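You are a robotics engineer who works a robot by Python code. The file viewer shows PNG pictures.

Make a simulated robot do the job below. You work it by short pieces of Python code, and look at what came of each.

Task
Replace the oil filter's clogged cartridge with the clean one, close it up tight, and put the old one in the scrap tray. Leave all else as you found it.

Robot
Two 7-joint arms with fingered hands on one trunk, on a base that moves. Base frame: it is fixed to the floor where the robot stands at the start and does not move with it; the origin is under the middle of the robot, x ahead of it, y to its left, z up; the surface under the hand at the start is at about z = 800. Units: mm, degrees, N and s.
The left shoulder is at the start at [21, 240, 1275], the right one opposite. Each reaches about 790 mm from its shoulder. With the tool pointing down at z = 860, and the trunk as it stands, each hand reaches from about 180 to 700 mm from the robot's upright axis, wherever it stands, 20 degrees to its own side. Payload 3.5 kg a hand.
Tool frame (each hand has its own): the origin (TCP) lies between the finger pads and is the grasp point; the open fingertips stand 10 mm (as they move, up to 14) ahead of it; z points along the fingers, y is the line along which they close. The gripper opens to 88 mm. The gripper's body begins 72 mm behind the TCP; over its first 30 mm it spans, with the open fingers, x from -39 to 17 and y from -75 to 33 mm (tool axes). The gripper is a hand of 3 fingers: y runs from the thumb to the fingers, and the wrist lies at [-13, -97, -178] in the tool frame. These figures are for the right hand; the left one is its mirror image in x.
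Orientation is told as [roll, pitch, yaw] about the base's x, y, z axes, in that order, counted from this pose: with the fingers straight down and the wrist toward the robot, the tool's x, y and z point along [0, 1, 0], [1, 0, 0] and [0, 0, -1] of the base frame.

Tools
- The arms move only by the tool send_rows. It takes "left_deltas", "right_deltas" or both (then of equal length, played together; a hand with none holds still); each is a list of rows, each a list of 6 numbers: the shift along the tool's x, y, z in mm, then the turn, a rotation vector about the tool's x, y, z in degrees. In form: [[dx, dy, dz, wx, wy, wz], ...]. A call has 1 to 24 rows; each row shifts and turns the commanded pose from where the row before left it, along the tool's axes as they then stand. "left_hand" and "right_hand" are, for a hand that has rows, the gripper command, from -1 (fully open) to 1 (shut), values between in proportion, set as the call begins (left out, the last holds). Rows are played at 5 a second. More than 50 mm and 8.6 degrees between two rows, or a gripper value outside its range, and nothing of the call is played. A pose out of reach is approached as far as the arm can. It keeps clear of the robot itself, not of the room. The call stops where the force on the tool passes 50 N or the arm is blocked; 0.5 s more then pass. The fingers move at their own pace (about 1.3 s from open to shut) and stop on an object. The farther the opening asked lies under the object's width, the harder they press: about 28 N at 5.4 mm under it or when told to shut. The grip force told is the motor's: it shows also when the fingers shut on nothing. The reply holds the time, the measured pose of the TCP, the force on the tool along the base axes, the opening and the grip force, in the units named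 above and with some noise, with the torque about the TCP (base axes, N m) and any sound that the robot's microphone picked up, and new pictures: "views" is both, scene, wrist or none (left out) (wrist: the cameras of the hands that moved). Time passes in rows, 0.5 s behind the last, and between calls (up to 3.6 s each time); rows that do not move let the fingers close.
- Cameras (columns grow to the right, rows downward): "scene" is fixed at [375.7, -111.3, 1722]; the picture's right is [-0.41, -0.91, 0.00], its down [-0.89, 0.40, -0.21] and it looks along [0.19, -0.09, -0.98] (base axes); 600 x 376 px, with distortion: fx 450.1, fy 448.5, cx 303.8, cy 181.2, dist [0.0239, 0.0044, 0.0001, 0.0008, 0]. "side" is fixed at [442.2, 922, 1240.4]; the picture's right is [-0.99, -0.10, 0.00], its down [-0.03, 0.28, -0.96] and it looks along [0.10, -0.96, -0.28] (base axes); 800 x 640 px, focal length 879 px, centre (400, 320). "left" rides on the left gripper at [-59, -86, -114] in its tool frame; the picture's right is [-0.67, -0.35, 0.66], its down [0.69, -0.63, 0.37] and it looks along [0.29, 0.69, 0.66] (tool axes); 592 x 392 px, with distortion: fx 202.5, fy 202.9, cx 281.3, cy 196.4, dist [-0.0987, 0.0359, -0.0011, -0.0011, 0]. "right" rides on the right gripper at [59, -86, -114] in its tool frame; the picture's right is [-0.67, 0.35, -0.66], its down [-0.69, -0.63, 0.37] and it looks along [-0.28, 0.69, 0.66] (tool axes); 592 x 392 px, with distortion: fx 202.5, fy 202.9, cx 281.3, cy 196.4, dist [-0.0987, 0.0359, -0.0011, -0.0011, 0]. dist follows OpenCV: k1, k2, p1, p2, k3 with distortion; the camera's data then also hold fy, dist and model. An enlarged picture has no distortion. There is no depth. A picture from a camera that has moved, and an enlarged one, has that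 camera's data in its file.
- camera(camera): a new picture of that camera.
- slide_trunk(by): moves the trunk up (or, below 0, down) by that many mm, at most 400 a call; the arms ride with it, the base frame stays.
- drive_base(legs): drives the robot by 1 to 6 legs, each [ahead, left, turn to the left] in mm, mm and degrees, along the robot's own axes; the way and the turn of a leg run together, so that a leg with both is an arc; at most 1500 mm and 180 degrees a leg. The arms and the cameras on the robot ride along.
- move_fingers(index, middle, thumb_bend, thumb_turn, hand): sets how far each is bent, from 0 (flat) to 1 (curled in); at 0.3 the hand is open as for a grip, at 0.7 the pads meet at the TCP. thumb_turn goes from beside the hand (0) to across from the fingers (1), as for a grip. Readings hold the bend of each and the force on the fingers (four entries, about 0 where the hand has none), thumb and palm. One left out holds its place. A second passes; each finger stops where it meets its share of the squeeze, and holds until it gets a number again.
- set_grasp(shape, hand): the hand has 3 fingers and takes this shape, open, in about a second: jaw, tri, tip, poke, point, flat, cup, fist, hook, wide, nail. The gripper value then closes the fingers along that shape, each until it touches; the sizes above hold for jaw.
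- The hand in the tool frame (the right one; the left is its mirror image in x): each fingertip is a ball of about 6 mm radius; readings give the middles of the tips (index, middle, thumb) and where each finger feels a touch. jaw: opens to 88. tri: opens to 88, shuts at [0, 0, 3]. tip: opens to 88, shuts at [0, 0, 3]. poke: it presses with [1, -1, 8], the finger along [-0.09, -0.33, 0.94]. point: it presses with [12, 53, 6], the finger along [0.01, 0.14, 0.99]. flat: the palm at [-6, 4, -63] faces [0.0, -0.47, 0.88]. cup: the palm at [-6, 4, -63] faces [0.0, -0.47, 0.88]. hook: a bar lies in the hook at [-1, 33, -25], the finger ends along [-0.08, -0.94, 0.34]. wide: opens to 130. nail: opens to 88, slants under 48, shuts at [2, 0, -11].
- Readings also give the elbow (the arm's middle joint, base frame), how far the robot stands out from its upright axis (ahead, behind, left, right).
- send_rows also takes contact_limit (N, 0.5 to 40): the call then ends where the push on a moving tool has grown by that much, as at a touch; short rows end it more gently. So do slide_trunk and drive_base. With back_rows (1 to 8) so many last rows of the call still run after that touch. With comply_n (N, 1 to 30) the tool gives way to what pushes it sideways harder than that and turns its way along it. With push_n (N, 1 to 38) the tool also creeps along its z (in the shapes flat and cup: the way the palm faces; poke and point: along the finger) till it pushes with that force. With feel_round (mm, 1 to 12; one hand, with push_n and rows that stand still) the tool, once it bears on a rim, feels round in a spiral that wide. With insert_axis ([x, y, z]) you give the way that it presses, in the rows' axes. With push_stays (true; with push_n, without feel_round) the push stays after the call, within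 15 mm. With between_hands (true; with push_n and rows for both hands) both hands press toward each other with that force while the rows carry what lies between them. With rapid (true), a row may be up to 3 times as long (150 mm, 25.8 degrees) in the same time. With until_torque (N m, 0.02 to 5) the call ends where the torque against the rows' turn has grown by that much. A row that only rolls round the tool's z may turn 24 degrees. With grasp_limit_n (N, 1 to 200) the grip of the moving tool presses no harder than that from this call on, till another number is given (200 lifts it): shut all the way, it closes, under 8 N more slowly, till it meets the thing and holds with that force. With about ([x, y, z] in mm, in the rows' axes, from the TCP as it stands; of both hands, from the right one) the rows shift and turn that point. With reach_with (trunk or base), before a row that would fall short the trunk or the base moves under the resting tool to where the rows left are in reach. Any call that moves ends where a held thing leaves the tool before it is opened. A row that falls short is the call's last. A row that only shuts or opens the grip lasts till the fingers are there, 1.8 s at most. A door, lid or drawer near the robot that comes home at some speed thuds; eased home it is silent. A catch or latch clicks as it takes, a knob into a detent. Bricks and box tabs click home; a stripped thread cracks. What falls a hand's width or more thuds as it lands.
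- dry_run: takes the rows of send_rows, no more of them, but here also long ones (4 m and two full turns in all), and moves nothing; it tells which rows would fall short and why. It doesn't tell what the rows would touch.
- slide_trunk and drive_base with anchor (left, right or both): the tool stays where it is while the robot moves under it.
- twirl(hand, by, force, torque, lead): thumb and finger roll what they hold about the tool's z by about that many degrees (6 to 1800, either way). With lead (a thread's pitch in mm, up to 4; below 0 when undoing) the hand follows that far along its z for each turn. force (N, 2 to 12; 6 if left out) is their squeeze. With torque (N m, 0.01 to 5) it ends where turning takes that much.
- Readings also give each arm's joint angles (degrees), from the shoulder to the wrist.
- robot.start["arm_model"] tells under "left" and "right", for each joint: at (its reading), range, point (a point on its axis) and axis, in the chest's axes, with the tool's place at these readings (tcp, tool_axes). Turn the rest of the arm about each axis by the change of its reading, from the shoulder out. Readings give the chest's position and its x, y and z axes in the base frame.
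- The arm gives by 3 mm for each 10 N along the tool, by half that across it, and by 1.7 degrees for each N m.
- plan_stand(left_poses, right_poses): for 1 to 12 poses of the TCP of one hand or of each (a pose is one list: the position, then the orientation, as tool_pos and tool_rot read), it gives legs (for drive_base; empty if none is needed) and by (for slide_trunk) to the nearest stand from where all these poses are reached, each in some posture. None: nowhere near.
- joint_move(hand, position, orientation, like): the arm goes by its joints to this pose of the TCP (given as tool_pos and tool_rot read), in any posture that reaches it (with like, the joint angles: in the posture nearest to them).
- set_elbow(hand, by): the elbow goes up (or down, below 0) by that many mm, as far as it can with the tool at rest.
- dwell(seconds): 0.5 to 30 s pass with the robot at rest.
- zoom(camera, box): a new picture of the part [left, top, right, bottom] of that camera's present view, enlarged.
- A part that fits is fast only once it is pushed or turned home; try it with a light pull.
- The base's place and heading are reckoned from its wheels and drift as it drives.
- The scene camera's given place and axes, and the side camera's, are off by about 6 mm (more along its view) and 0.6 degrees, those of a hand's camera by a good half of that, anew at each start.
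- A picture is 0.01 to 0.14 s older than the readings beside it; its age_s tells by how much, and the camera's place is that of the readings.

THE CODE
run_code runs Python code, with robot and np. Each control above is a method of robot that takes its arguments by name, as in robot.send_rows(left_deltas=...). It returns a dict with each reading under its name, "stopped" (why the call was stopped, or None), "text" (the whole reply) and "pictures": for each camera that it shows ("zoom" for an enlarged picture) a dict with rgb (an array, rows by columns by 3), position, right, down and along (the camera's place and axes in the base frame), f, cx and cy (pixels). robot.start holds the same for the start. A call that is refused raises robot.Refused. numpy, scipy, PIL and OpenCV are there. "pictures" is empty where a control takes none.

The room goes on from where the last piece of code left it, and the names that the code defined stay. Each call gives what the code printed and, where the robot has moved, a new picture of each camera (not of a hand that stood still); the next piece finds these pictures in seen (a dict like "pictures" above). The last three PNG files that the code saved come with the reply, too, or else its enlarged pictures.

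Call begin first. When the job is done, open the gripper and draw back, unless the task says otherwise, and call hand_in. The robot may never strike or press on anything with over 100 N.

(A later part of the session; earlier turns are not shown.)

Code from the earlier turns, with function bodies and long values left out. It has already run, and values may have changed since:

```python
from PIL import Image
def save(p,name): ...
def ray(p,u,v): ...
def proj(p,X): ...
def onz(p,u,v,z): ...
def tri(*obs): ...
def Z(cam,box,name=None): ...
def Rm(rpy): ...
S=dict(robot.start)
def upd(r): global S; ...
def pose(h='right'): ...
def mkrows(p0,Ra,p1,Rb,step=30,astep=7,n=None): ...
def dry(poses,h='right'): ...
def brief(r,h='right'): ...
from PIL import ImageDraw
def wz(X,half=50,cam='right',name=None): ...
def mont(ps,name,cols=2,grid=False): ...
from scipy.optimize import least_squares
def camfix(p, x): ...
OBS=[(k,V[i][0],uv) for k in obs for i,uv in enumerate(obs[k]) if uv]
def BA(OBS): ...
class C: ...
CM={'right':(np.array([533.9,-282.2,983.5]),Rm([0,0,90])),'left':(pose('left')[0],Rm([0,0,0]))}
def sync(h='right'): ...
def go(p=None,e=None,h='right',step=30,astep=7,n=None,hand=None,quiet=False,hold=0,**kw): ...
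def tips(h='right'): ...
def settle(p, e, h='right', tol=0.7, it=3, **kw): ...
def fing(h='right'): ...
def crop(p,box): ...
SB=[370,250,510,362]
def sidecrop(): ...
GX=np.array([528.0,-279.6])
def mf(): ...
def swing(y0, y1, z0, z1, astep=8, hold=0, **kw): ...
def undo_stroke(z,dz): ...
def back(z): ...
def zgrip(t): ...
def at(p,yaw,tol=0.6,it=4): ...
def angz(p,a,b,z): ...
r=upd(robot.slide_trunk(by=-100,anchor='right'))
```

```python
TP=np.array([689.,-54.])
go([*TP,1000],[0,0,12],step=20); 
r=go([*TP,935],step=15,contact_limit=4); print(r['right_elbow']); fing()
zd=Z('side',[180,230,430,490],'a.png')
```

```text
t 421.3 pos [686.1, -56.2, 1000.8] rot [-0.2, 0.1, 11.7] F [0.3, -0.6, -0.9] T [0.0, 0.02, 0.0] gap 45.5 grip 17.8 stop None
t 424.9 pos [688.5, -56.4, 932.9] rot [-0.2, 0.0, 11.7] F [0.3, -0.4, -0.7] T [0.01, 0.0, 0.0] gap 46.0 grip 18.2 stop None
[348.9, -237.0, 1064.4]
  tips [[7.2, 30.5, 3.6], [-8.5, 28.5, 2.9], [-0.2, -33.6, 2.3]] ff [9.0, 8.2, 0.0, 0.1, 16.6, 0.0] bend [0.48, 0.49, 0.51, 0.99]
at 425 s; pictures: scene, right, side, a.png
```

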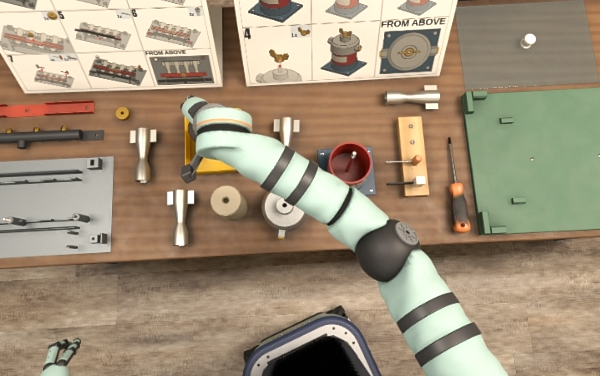

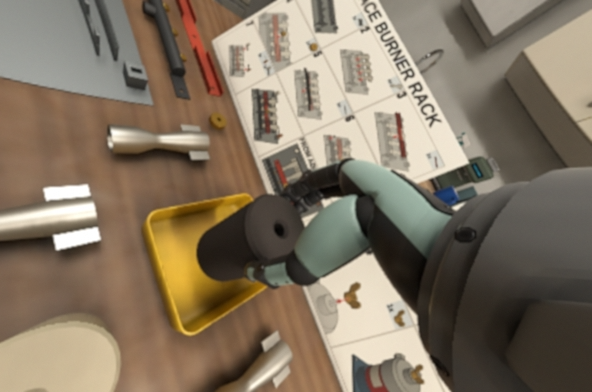

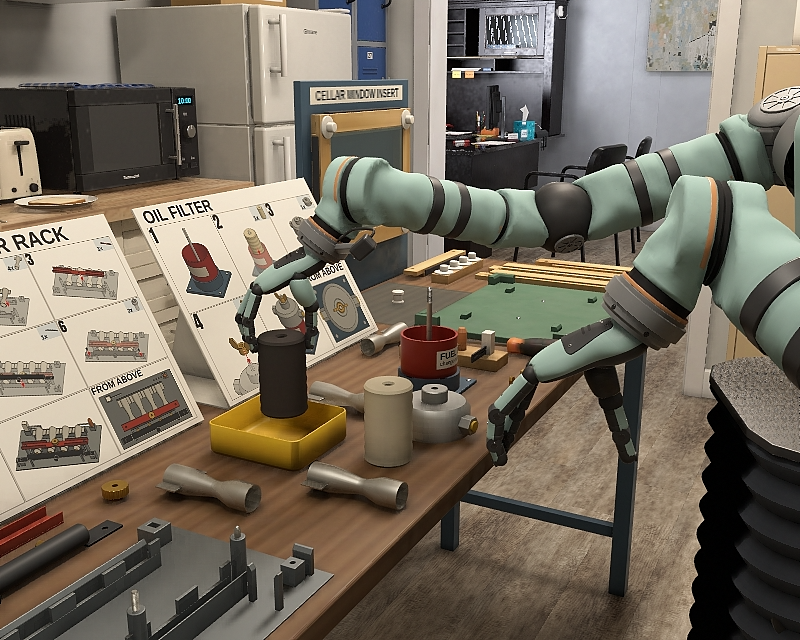

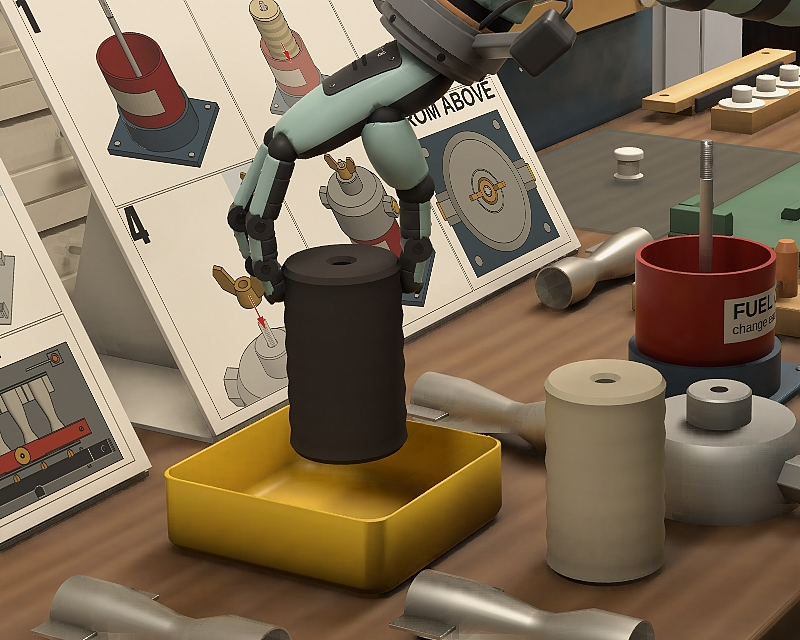

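```python
go([*TP,905],step=10,contact_limit=3)
r=go([*TP,878],step=2,contact_limit=2.5,hold=0)
go(hold=3); print(mf()); fing()
zd=Z('side',[180,300,380,490],'a.png')
```

```text
t 426.6 pos [688.5, -54.6, 904.1] rot [-0.2, 0.0, 11.7] F [-0.2, -0.7, -0.7] T [0.03, 0.03, 0.0] gap 45.9 grip 18.2 stop None
t 429.0 pos [689.1, -54.8, 889.0] rot [-0.2, 0.0, 11.7] F [-0.8, -0.3, -0.4] T [-0.02, -0.03, 0.0] gap 46.0 grip 18.1 stop stopped in row 9 (right hand): the force on the tool changed by as much as was asked; the commanded pose now lies on the row's line, as far along as the tool got
t 429.9 pos [689.1, -54.7, 889.1] rot [-0.2, 0.0, 11.7] F [-0.1, -0.4, 0.3] T [0.0, 0.0, -0.04] gap 46.0 grip 17.8 stop None
[-0.28 -0.15  0.  ]
  tips [[7.2, 30.5, 3.6], [-8.5, 28.5, 2.9], [-0.2, -32.0, 1.9]] ff [9.2, 8.9, 0.0, 0.1, 17.4, 0.1] bend [0.48, 0.49, 0.54, 1.0]
at 430 s; pictures: scene, right, side, a.png
```

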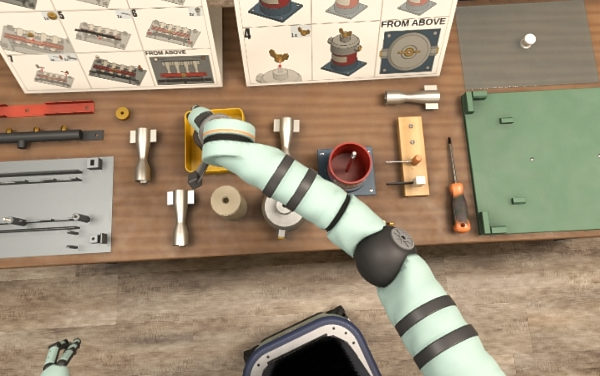

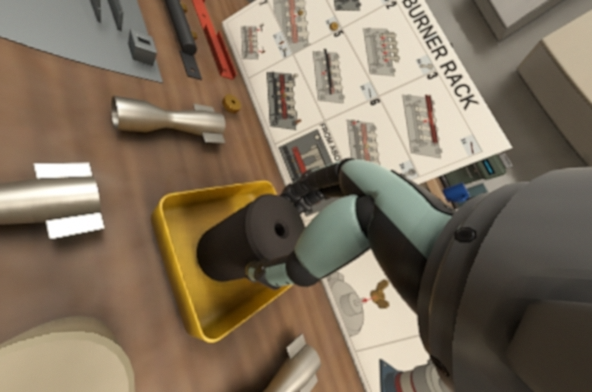

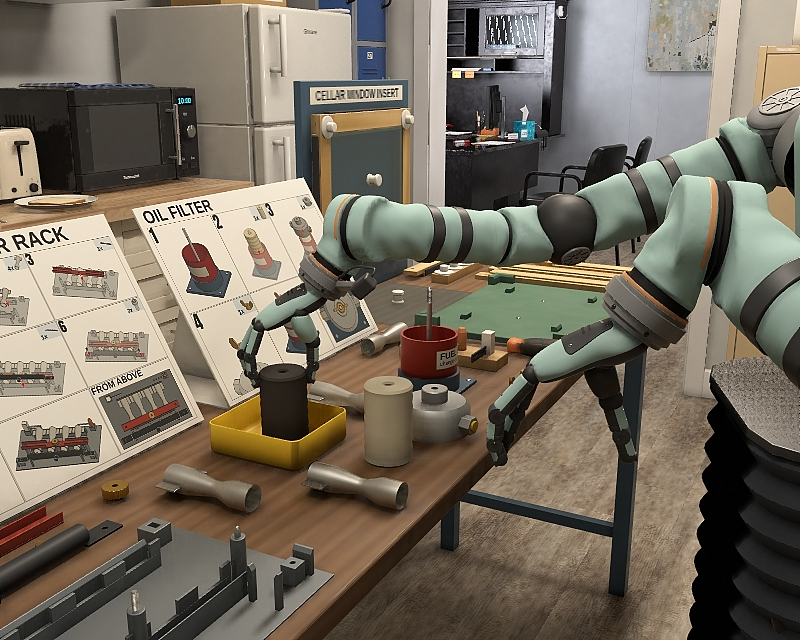

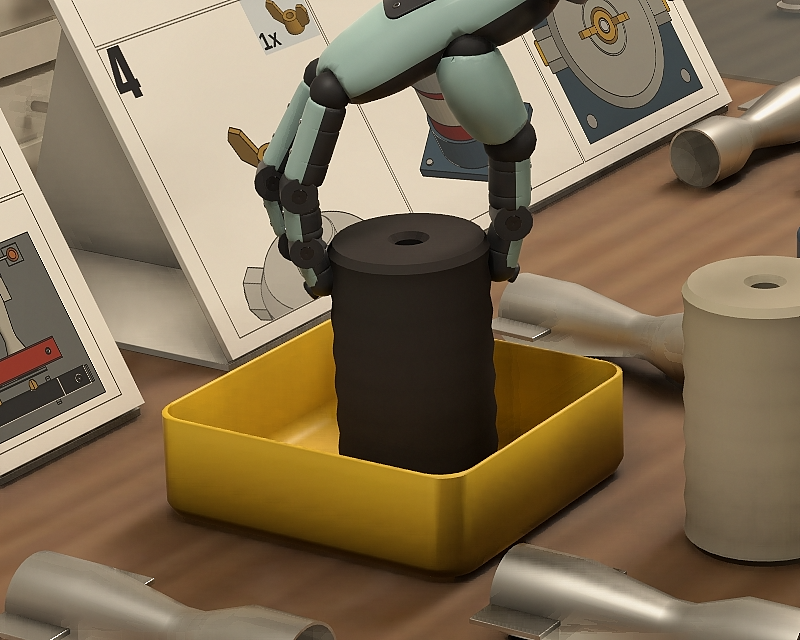

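```python
go(hand=-0.85,hold=4)
sync(); go(CM['right'][0]+[0,0,30],step=8,quiet=True)
go([*TP,960],step=20,quiet=True)
CP=np.array([557.,-33.5])
go([*CP,950],[0,0,-15],hand=-1,hold=2)
c1=wz([*CP,896])
go([*CP,950],[0,0,45],hold=2)
c2=wz([*CP,896])
mont([c1,c2],'a.png'); print(proj(c1,[*CP,896]),proj(c2,[*CP,896]))
w=wz([*GX,850],half=50,name='b.png')
```

```text
t 432.1 pos [689.1, -54.7, 889.1] rot [-0.2, 0.0, 11.7] F [0.5, 0.3, 0.5] T [0.02, 0.03, 0.02] gap 81.6 grip 0.1 stop None
t 436.1 pos [555.8, -36.4, 952.4] rot [0.1, 0.2, -14.8] F [-0.2, 0.3, 0.4] T [0.0, -0.04, -0.02] gap 82.1 grip 0.1 stop None
t 438.3 pos [555.2, -34.7, 951.3] rot [0.2, -0.1, 45.1] F [0.8, 0.1, 0.1] T [0.01, 0.04, 0.01] gap 82.1 grip 0.0 stop None
[304.15 189.37] [302.55 191.71]
at 438 s; pictures: scene, right, side, a.png, b.png
```

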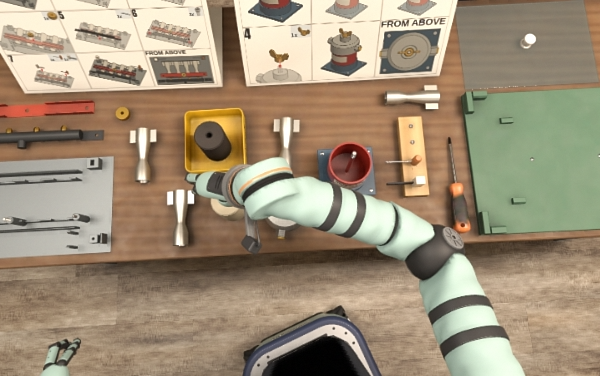

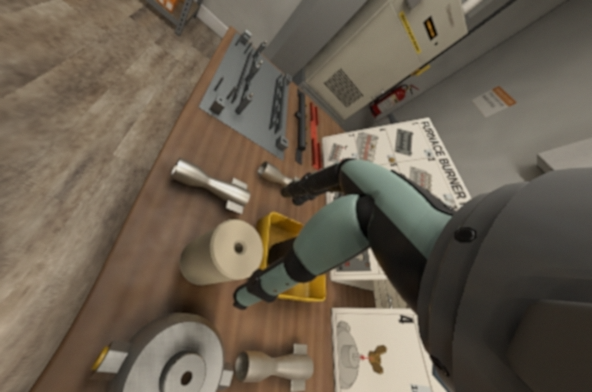

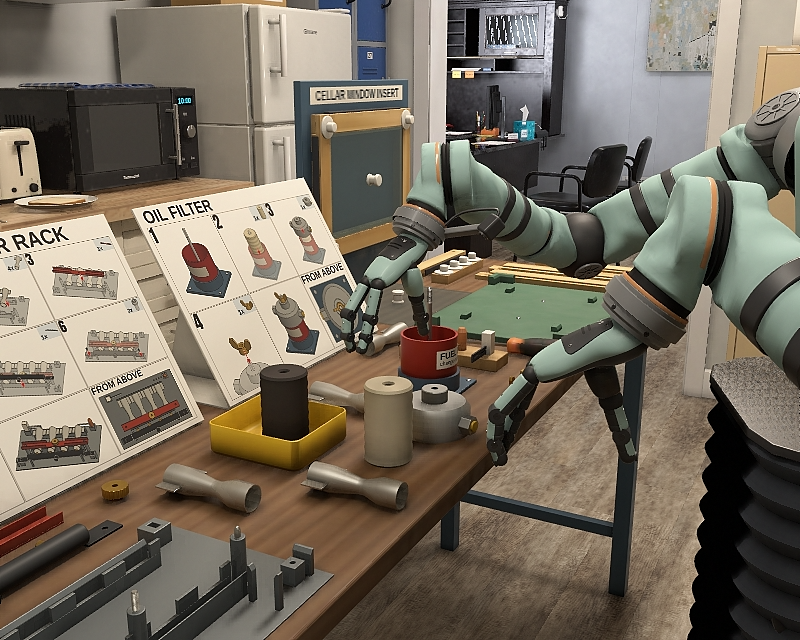

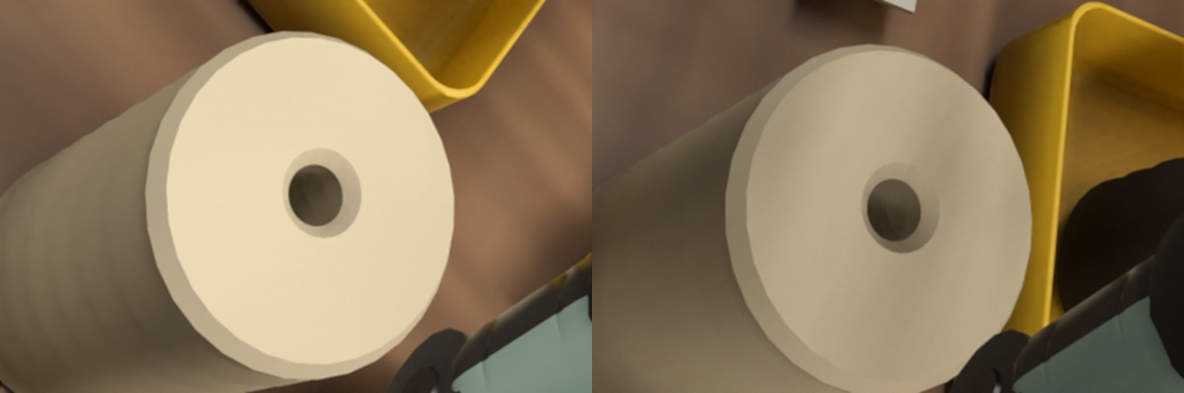

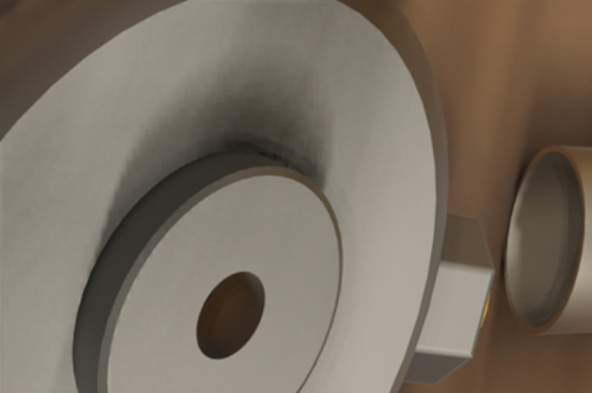

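```python
def BA2(OBS,fixz):
    names=sorted(set(o[0] for o in OBS))
    X0=[tri(*[(o[1],*o[2]) for o in OBS if o[0]==k])[0] for k in names]
    def res(x):
        out=[]
        for k,p,uv in OBS:
            X=x[6+3*names.index(k):9+3*names.index(k)]
            q=camfix(p,x[:6]); d=np.linalg.norm(X-q['position'])
            out+=list((proj(q,X)-uv)*d/q['f']/0.6)
        return np.r_[out,[(x[8+3*names.index(k)]-z)/0.7 for k,z in fixz.items()],x[:3]/0.35,x[3:6]/3.5]
    s=least_squares(res,np.r_[np.zeros(6),np.ravel(X0)])
    print('cam',s.x[:6]); 
    for i,k in enumerate(names): print(k,s.x[6+3*i:9+3*i])
    return s.x[:6],{k:s.x[6+3*i:9+3*i] for i,k in enumerate(names)}
HX,PT=BA2(OBS+[('cart',c1,(322,192)),('cart',c2,(308,207))],{'rod':952.5})
zs=Z('scene',[300,130,400,200],'a.png')
```

```text
cam [ 0.01 -0.16 -0.02 -1.31  0.95  2.67]
A [ 533.92 -263.51  958.6 ]
B [ 521.01 -296.7   956.67]
cart [557.38 -36.04 894.42]
rod [ 527.7  -279.47  952.63]
at 438 s; pictures: a.png
```

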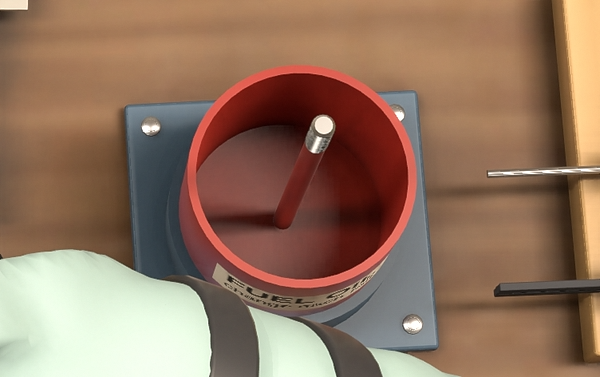

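```python
CP=np.array([557.4,-36.0])
go([*CP,950],[0,0,5],quiet=True)
r=upd(robot.slide_trunk(by=110)); brief(r); sync(); sync('left'); print(r['left_tool_pos'],r['trunk travel left (down, up)'])
go([*CP,930],[0,0,5],step=25)
at(np.r_[CP,912],5,tol=1.2,it=1)
r=go(np.r_[CP,885],step=4,contact_limit=3)
zd=Z('side',[310,300,490,480],'a.png')
```

```text
t 442.0 pos [556.4, -37.8, 1059.9] rot [0.4, 0.2, 5.3] F [-0.7, 0.1, 0.1] T [0.02, 0.0, 0.01] gap 82.1 grip 0.1 stop None
[381.3, 271.2, 1063.8] [-349.0, 105.0]
t 443.7 pos [557.2, -35.5, 930.5] rot [-0.3, 0.0, 5.0] F [-0.2, 0.2, -0.4] T [-0.01, 0.03, 0.0] gap 82.1 grip 0.0 stop None
at [556.  -35.9 911.2] [0.4 0.1 4.9]
t 447.1 pos [556.8, -38.0, 887.5] rot [0.5, 0.2, 4.9] F [1.3, -0.4, -0.2] T [-0.02, 0.01, 0.02] gap 82.1 grip 0.1 stop None
at 447 s; pictures: scene, right, left, side, a.png
```

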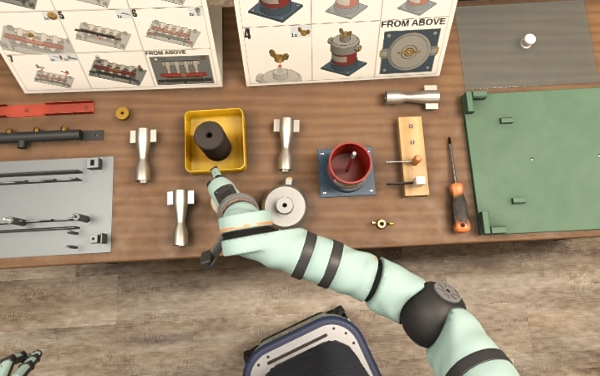

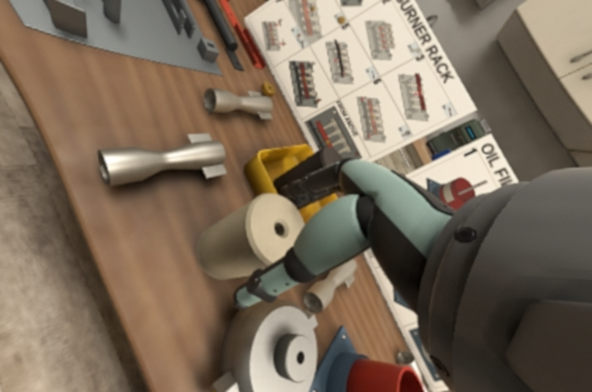

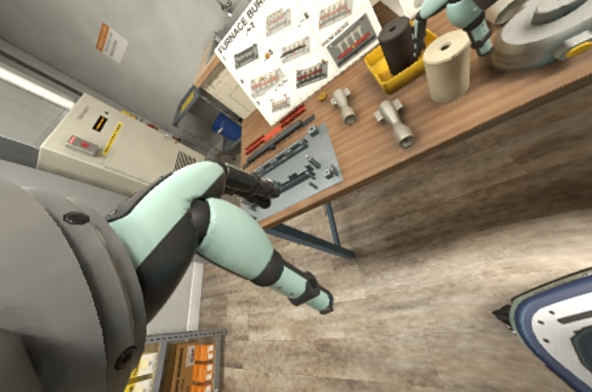

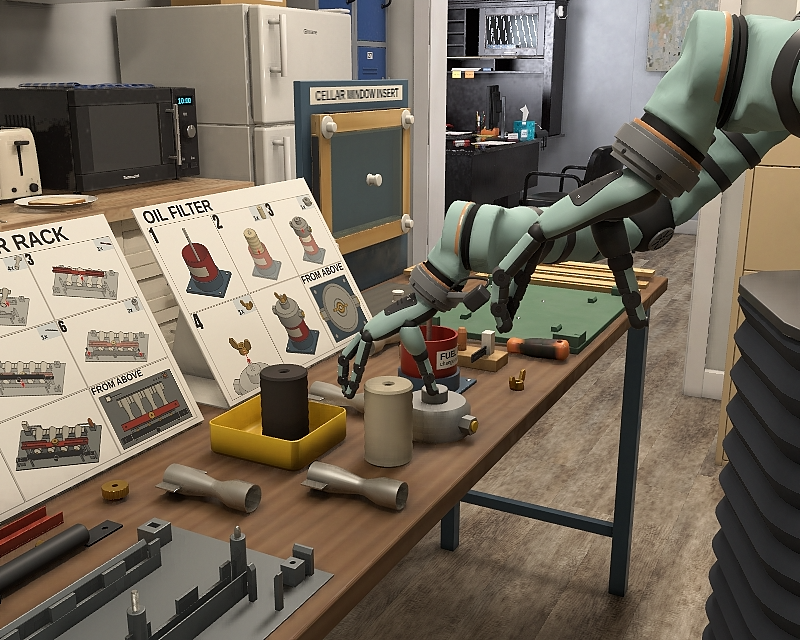

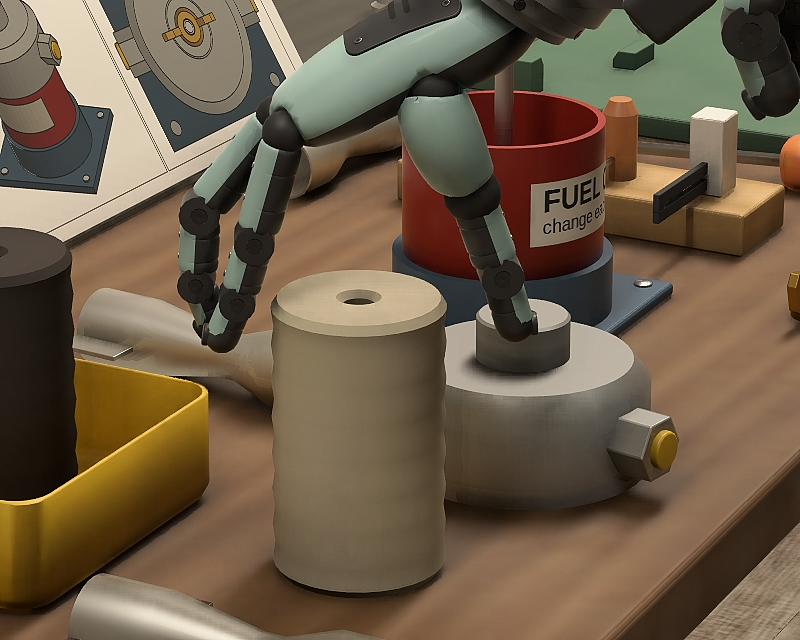

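```python
at(np.r_[CP,885],5,tol=1.0,it=2)
go(hand=1,hold=8,grasp_limit_n=18); fing(); print(mf(),S['right_touch'])
NEWG=pose()
go(CM['right'][0]+[0,0,20],step=5,hold=2); print(mf())
go([*CP,1000],step=25,quiet=True)
go([545,-150,1062],[0,0,12],step=25,quiet=True)
go([*GX,1062],[0,0,12],step=20,hold=2); fing()
zd=Z('side',[350,180,510,340],'a.png')
w=wz(pose()[0]+[0,0,-30],half=90,name='b.png')
```

```text
at [557.1 -36.2 884.6] [-0.3  0.1  5. ]
t 452.5 pos [557.3, -36.5, 884.4] rot [-0.4, 0.2, 5.0] F [-0.9, 0.5, -0.3] T [-0.05, -0.01, -0.02] gap 54.8 grip 17.6 stop None
  tips [[5.8, 35.9, 4.7], [-7.9, 32.9, 2.8], [1.6, -29.4, 3.0]] ff [2.3, 11.5, 0.1, 0.0, 14.7, 0.1] bend [0.42, 0.46, 0.51, 0.99]
[ 0.17 -0.04  0.02] [[5.6, 29.8, 5.3], [-6.4, 29.8, 2.7], [0.5, -25.4, 2.9]]
t 453.8 pos [557.7, -35.9, 902.4] rot [-0.3, 0.1, 4.9] F [-1.1, 0.0, -1.9] T [0.0, 0.01, 0.01] gap 53.7 grip 18.1 stop None
[ 0.15 -0.15 -0.44]
t 459.3 pos [527.2, -279.0, 1060.8] rot [0.1, 0.3, 12.0] F [0.2, -0.5, 0.0] T [-0.01, 0.0, 0.01] gap 53.5 grip 18.0 stop None
  tips [[5.9, 35.1, 4.9], [-7.1, 32.7, 2.7], [0.3, -28.2, 3.5]] ff [2.2, 13.1, 0.0, 0.0, 14.5, 0.0] bend [0.42, 0.46, 0.51, 1.0]
at 459 s; pictures: scene, right, side, a.png, b.png
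```

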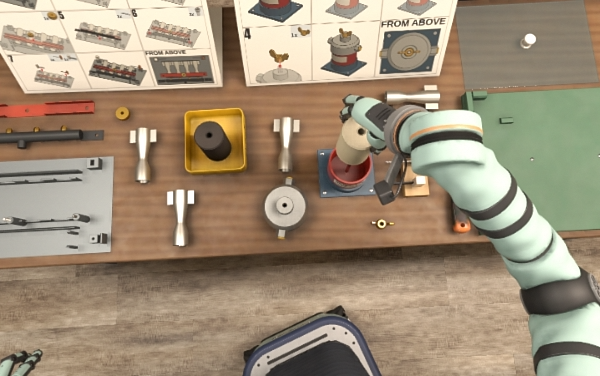

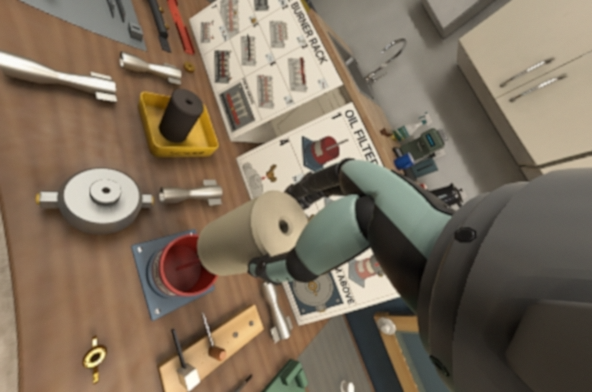

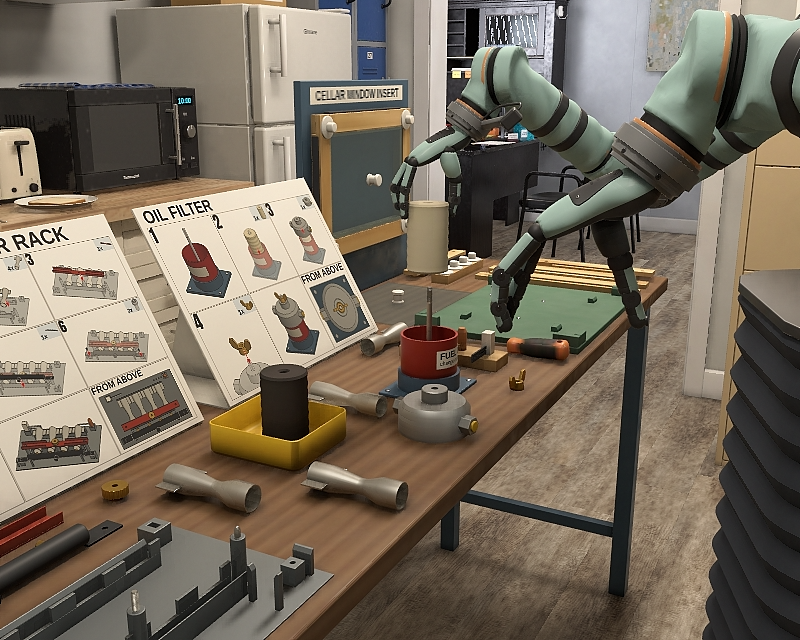

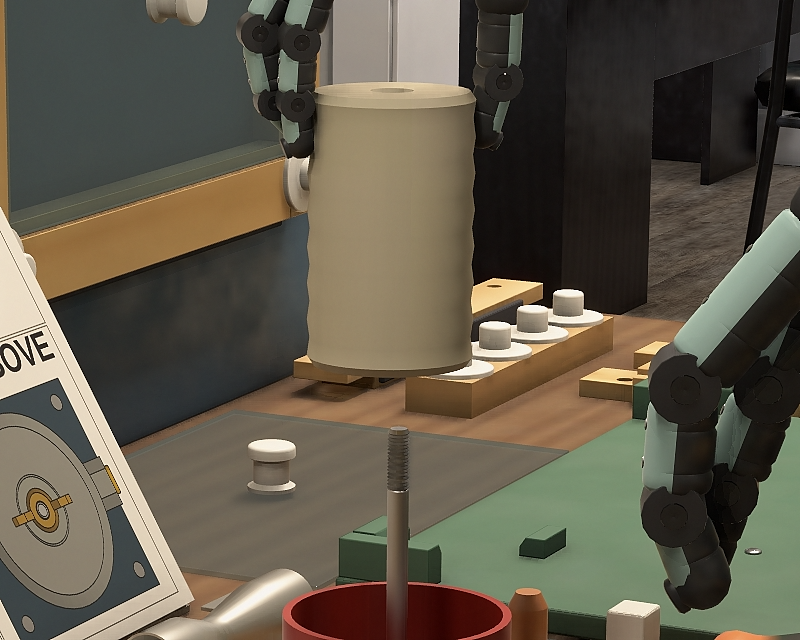

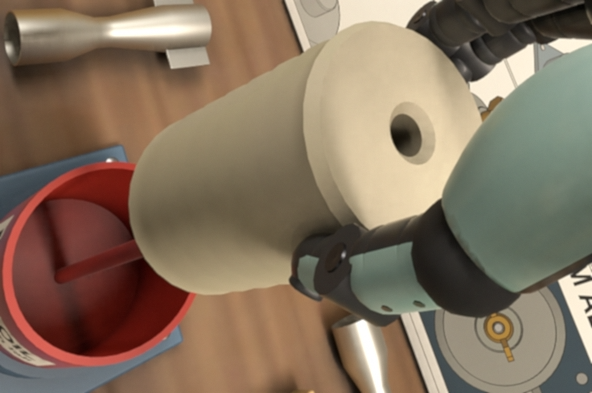

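```python
ROD=np.array([527.7,-279.5,952.5])
# side camera: small turn so that the rod's top falls where it is seen
zr=Z('side',SB)
def fixrot(p,X,uv):
    s=least_squares(lambda x:proj(camfix(p,[x[0],x[1],0,0,0,0]),X)-uv,[0,0]); return np.array([*s.x,0,0,0,0])
SX=fixrot(zr,ROD,np.array([340.5,213.])); print(SX)
zz=Z('scene',[300,130,400,200]); CX=fixrot(zs,ROD,np.array([323,126.])); print(CX)
wq=camfix(w,HX); sq=camfix(zd,SX)
top,e=tri((wq,412,132),(sq,394.5,90)); print(top,e,pose())
def circ(c,r,n=60,ax=None):
    t=np.linspace(0,2*np.pi,n); return np.array(c)+r*np.c_[np.cos(t),np.sin(t),0*t]
def over(p,q,curves,name=None,sc=2):
    im=Image.fromarray(p['rgb']).resize((p['rgb'].shape[1]*sc,p['rgb'].shape[0]*sc),Image.LANCZOS); d=ImageDraw.Draw(im)
    for c in curves: d.line([tuple(proj(q,x)*sc) for x in c],fill=(0,255,0),width=1)
    if name: im.save(name)
    return np.array(im)
cs=[circ(top,8),circ(top-[0,0,2.5],29),circ(top-[0,0,92.5],29),circ(ROD,3),circ([*ROD[:2],885.5],41)]
over(w,wq,cs,'a.png'); over(zd,sq,cs,'b.png',1)
zs3=Z('scene',[305,105,425,195]); over(zs3,camfix(zs3,CX),cs,'c.png')
```

```text
[ 0.48 -0.02  0.    0.    0.    0.  ]
[-0.47  0.09  0.    0.    0.    0.  ]
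[ 529.9 -276.6 1072.3] [0.1, 0.1] (array([ 527.2, -279. , 1060.8]), array([ 0.1,  0.3, 12. ]))
at 459 s; pictures: a.png, b.png, c.png
```

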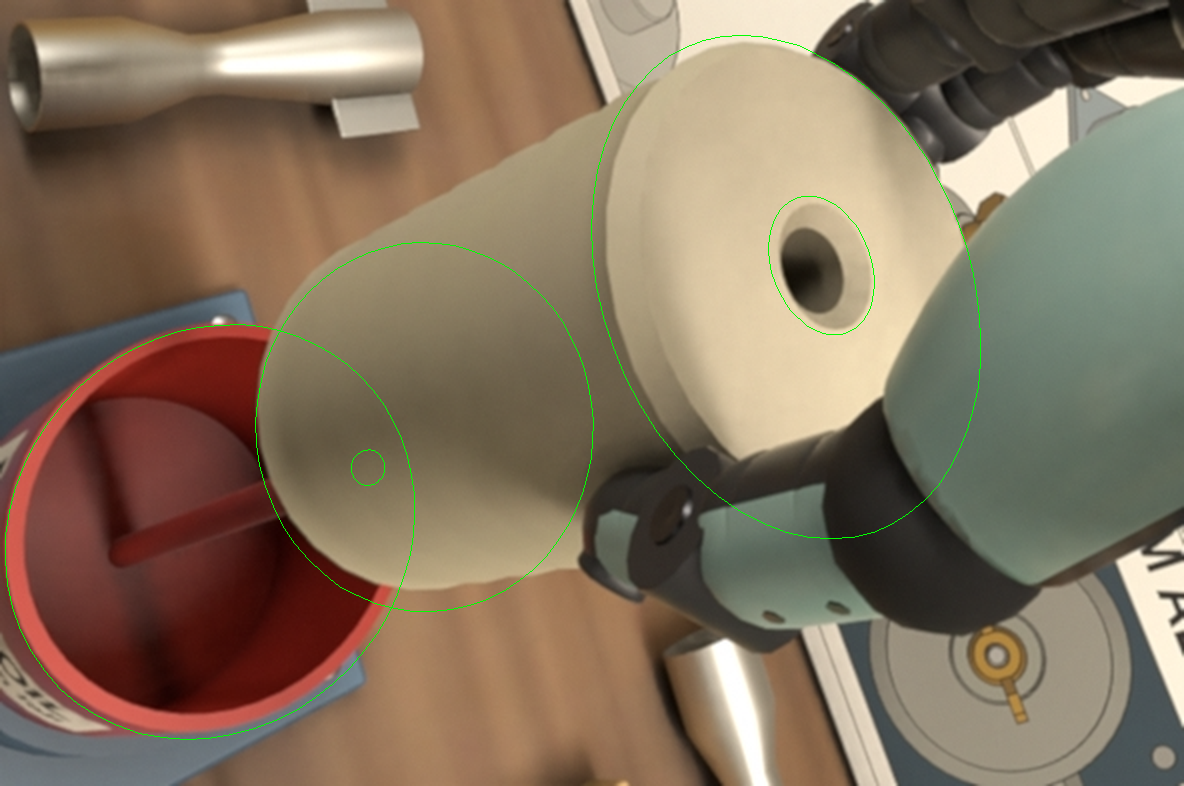

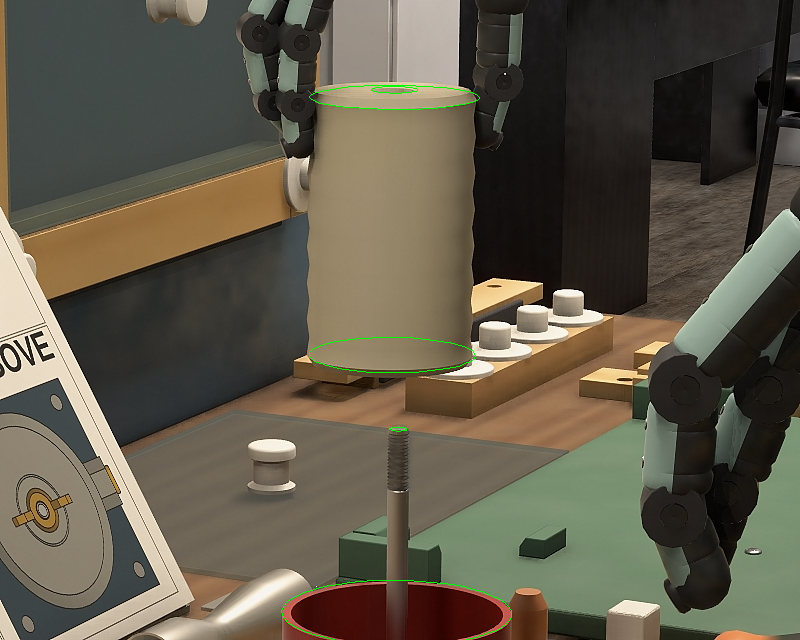

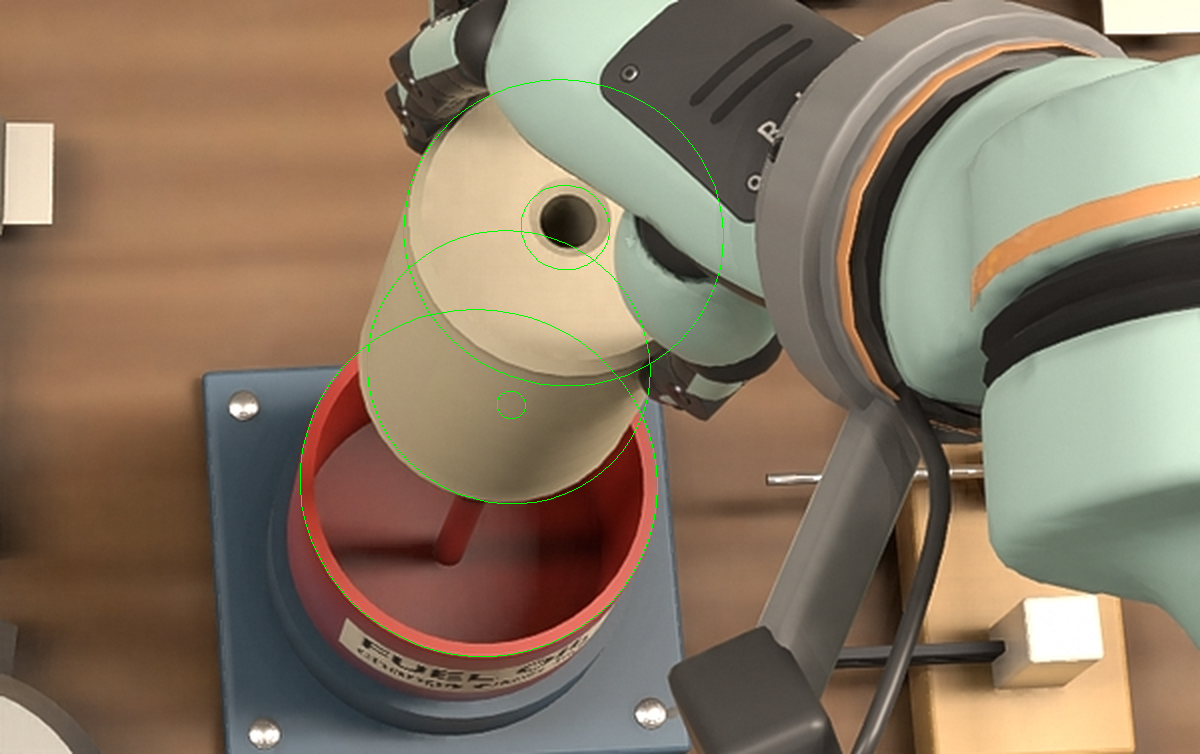

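```python
p,e=pose(); TOPT=Rm(e).T@(top-p)
EC=[-1.2,0.5,12]
tgt=np.r_[ROD[:2],1052]-Rm(EC)@TOPT
at(tgt,EC,tol=0.9,it=2)
def look_cart():
    p,e=pose(); t=p+Rm(e)@TOPT; print('top',t)
    cs=[circ(t,7.5),circ(t-[0,0,2.5],28.3),circ(t-[0,0,92.5],28.3),circ(ROD,3),circ([*ROD[:2],885.5],41)]
    w=wz(p+[0,0,-30],half=90); over(w,camfix(w,HX),cs,'a.png')
    zd=Z('side',[350,190,510,350]); over(zd,camfix(zd,SX),cs,'b.png',1)
    zs3=Z('scene',[305,105,425,195]); over(zs3,camfix(zs3,CX),cs,'c.png')
look_cart()
```

```text
at [ 525.  -281.6 1040.9] [-1.1  0.4 12. ]
top [ 527.67 -278.96 1052.35]
at 461 s; pictures: scene, right, side, a.png, b.png, c.png
```

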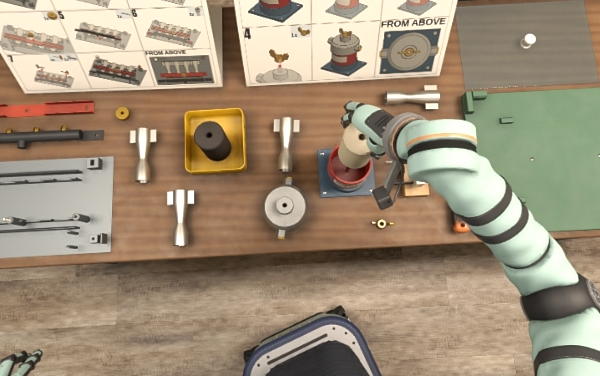

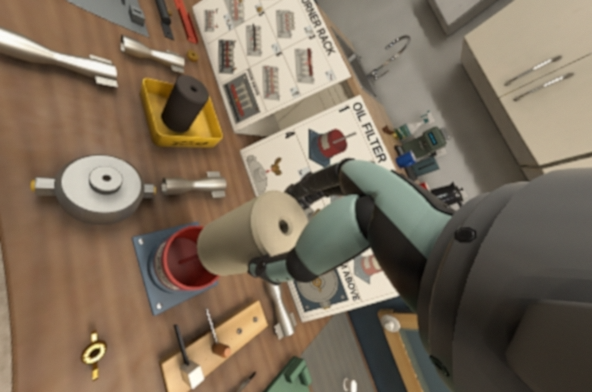

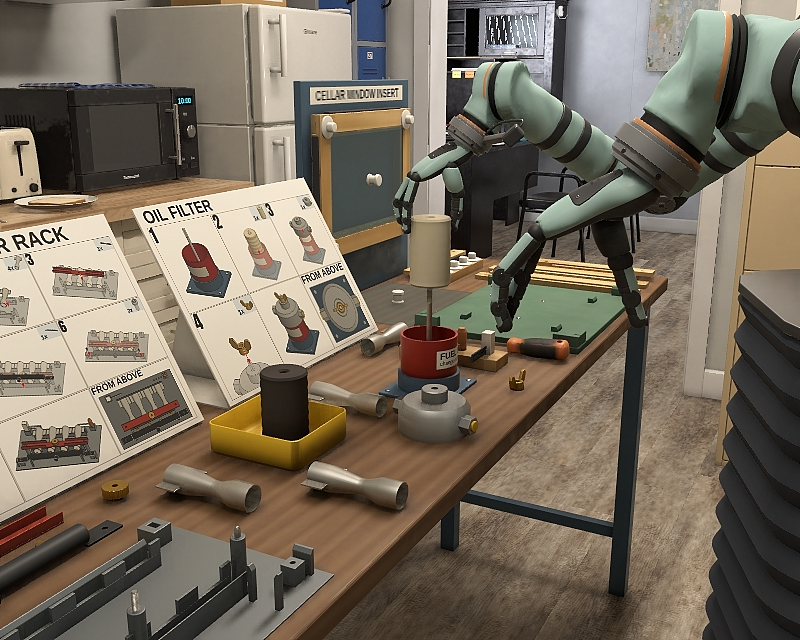

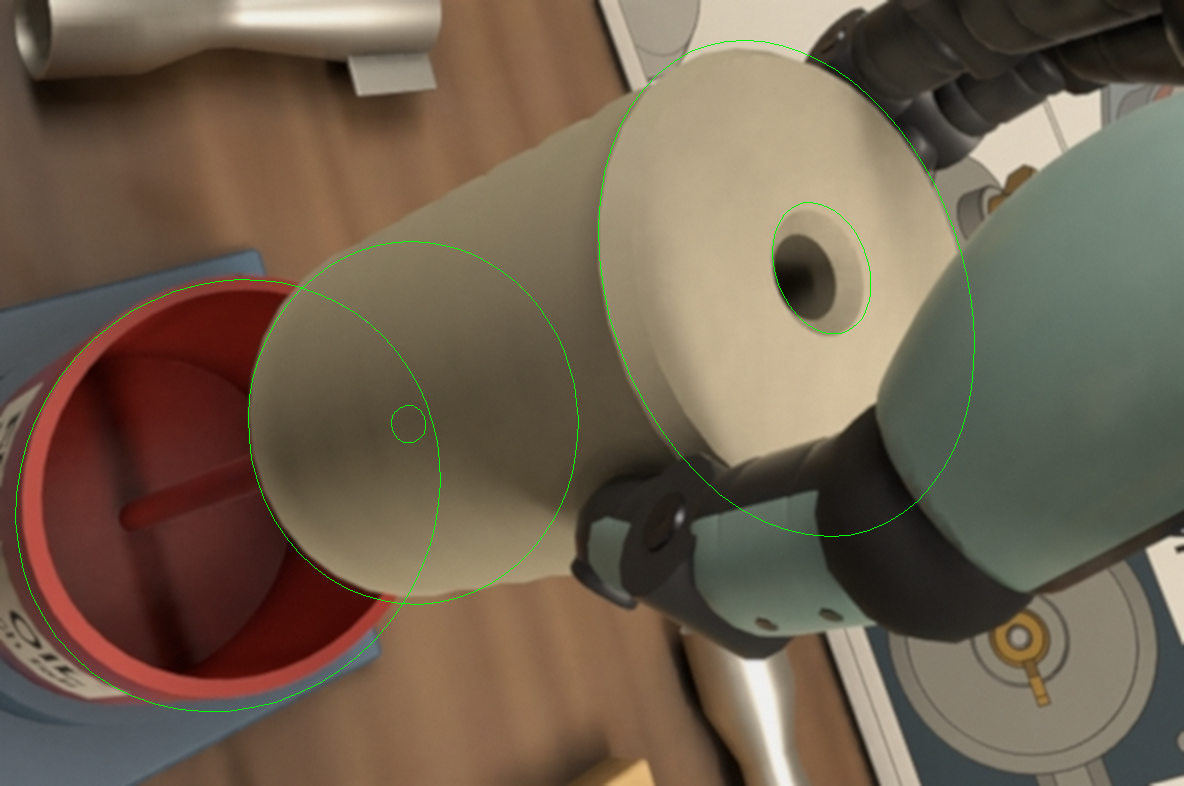

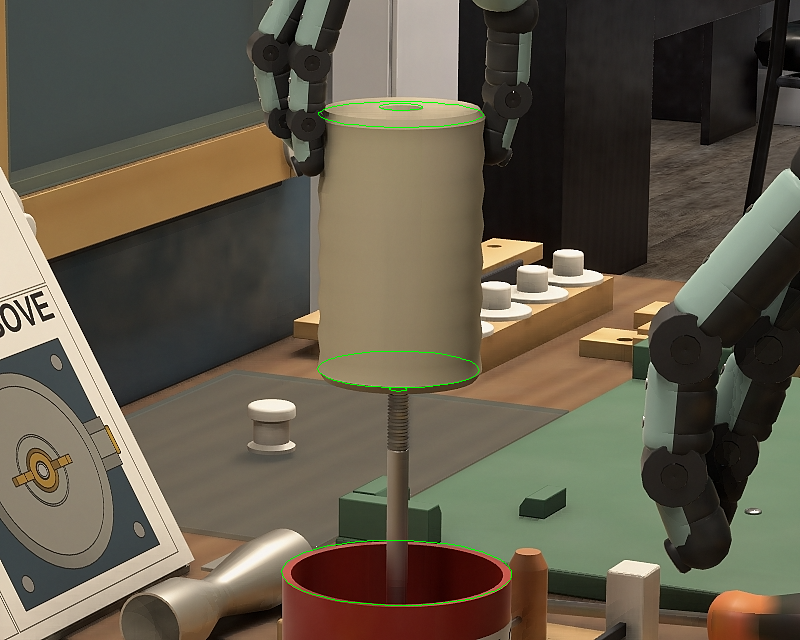

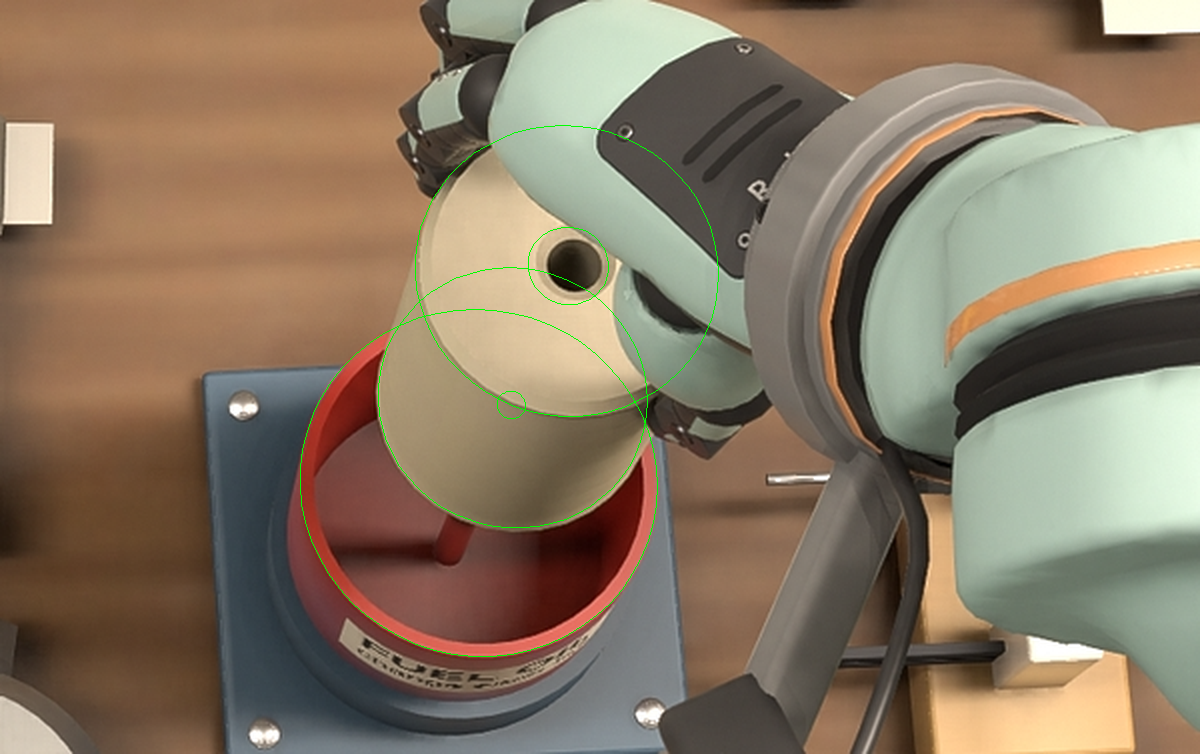

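```python
CXY=tgt[:2].copy()
for z in [1025,1000,970,940,912]:
    sync()
    r=go(np.r_[CXY,z],EC,step=3,contact_limit=3)
    if r['stopped']: break
go(hold=3); print(mf()); fing()
zd=Z('side',[350,220,510,380],'a.png')
```

```text
t 462.5 pos [525.4, -282.0, 1024.3] rot [-1.2, 0.4, 12.0] F [0.0, -0.3, 0.4] T [-0.03, 0.01, 0.0] gap 54.5 grip 17.3 stop None
t 464.8 pos [525.9, -282.0, 998.6] rot [-1.1, 0.5, 12.0] F [-0.1, -0.1, -0.7] T [-0.01, 0.02, 0.02] gap 54.5 grip 18.0 stop None
t 467.1 pos [524.6, -283.0, 971.5] rot [-1.1, 0.4, 12.0] F [0.7, 0.0, -0.6] T [-0.01, 0.05, -0.03] gap 53.6 grip 18.1 stop None
t 469.7 pos [523.9, -282.1, 939.0] rot [-1.5, 0.7, 12.0] F [0.2, 0.8, -0.4] T [-0.02, -0.03, 0.03] gap 53.0 grip 18.2 stop None
t 472.0 pos [525.1, -282.1, 912.8] rot [-1.4, 0.1, 12.1] F [-0.2, -0.7, -0.9] T [-0.02, 0.01, -0.02] gap 53.0 grip 17.9 stop None
t 472.9 pos [525.1, -281.9, 912.9] rot [-1.4, 0.1, 12.1] F [0.6, 0.2, -1.1] T [0.02, -0.03, 0.02] gap 53.0 grip 17.8 stop None
[ 0.17  0.1  -0.73]
  tips [[6.5, 35.1, 4.6], [-7.8, 32.3, 3.9], [0.4, -28.6, 2.6]] ff [2.1, 12.3, 0.1, 0.0, 14.3, 0.0] bend [0.42, 0.46, 0.5, 1.0]
at 473 s; pictures: scene, right, side, a.png
```

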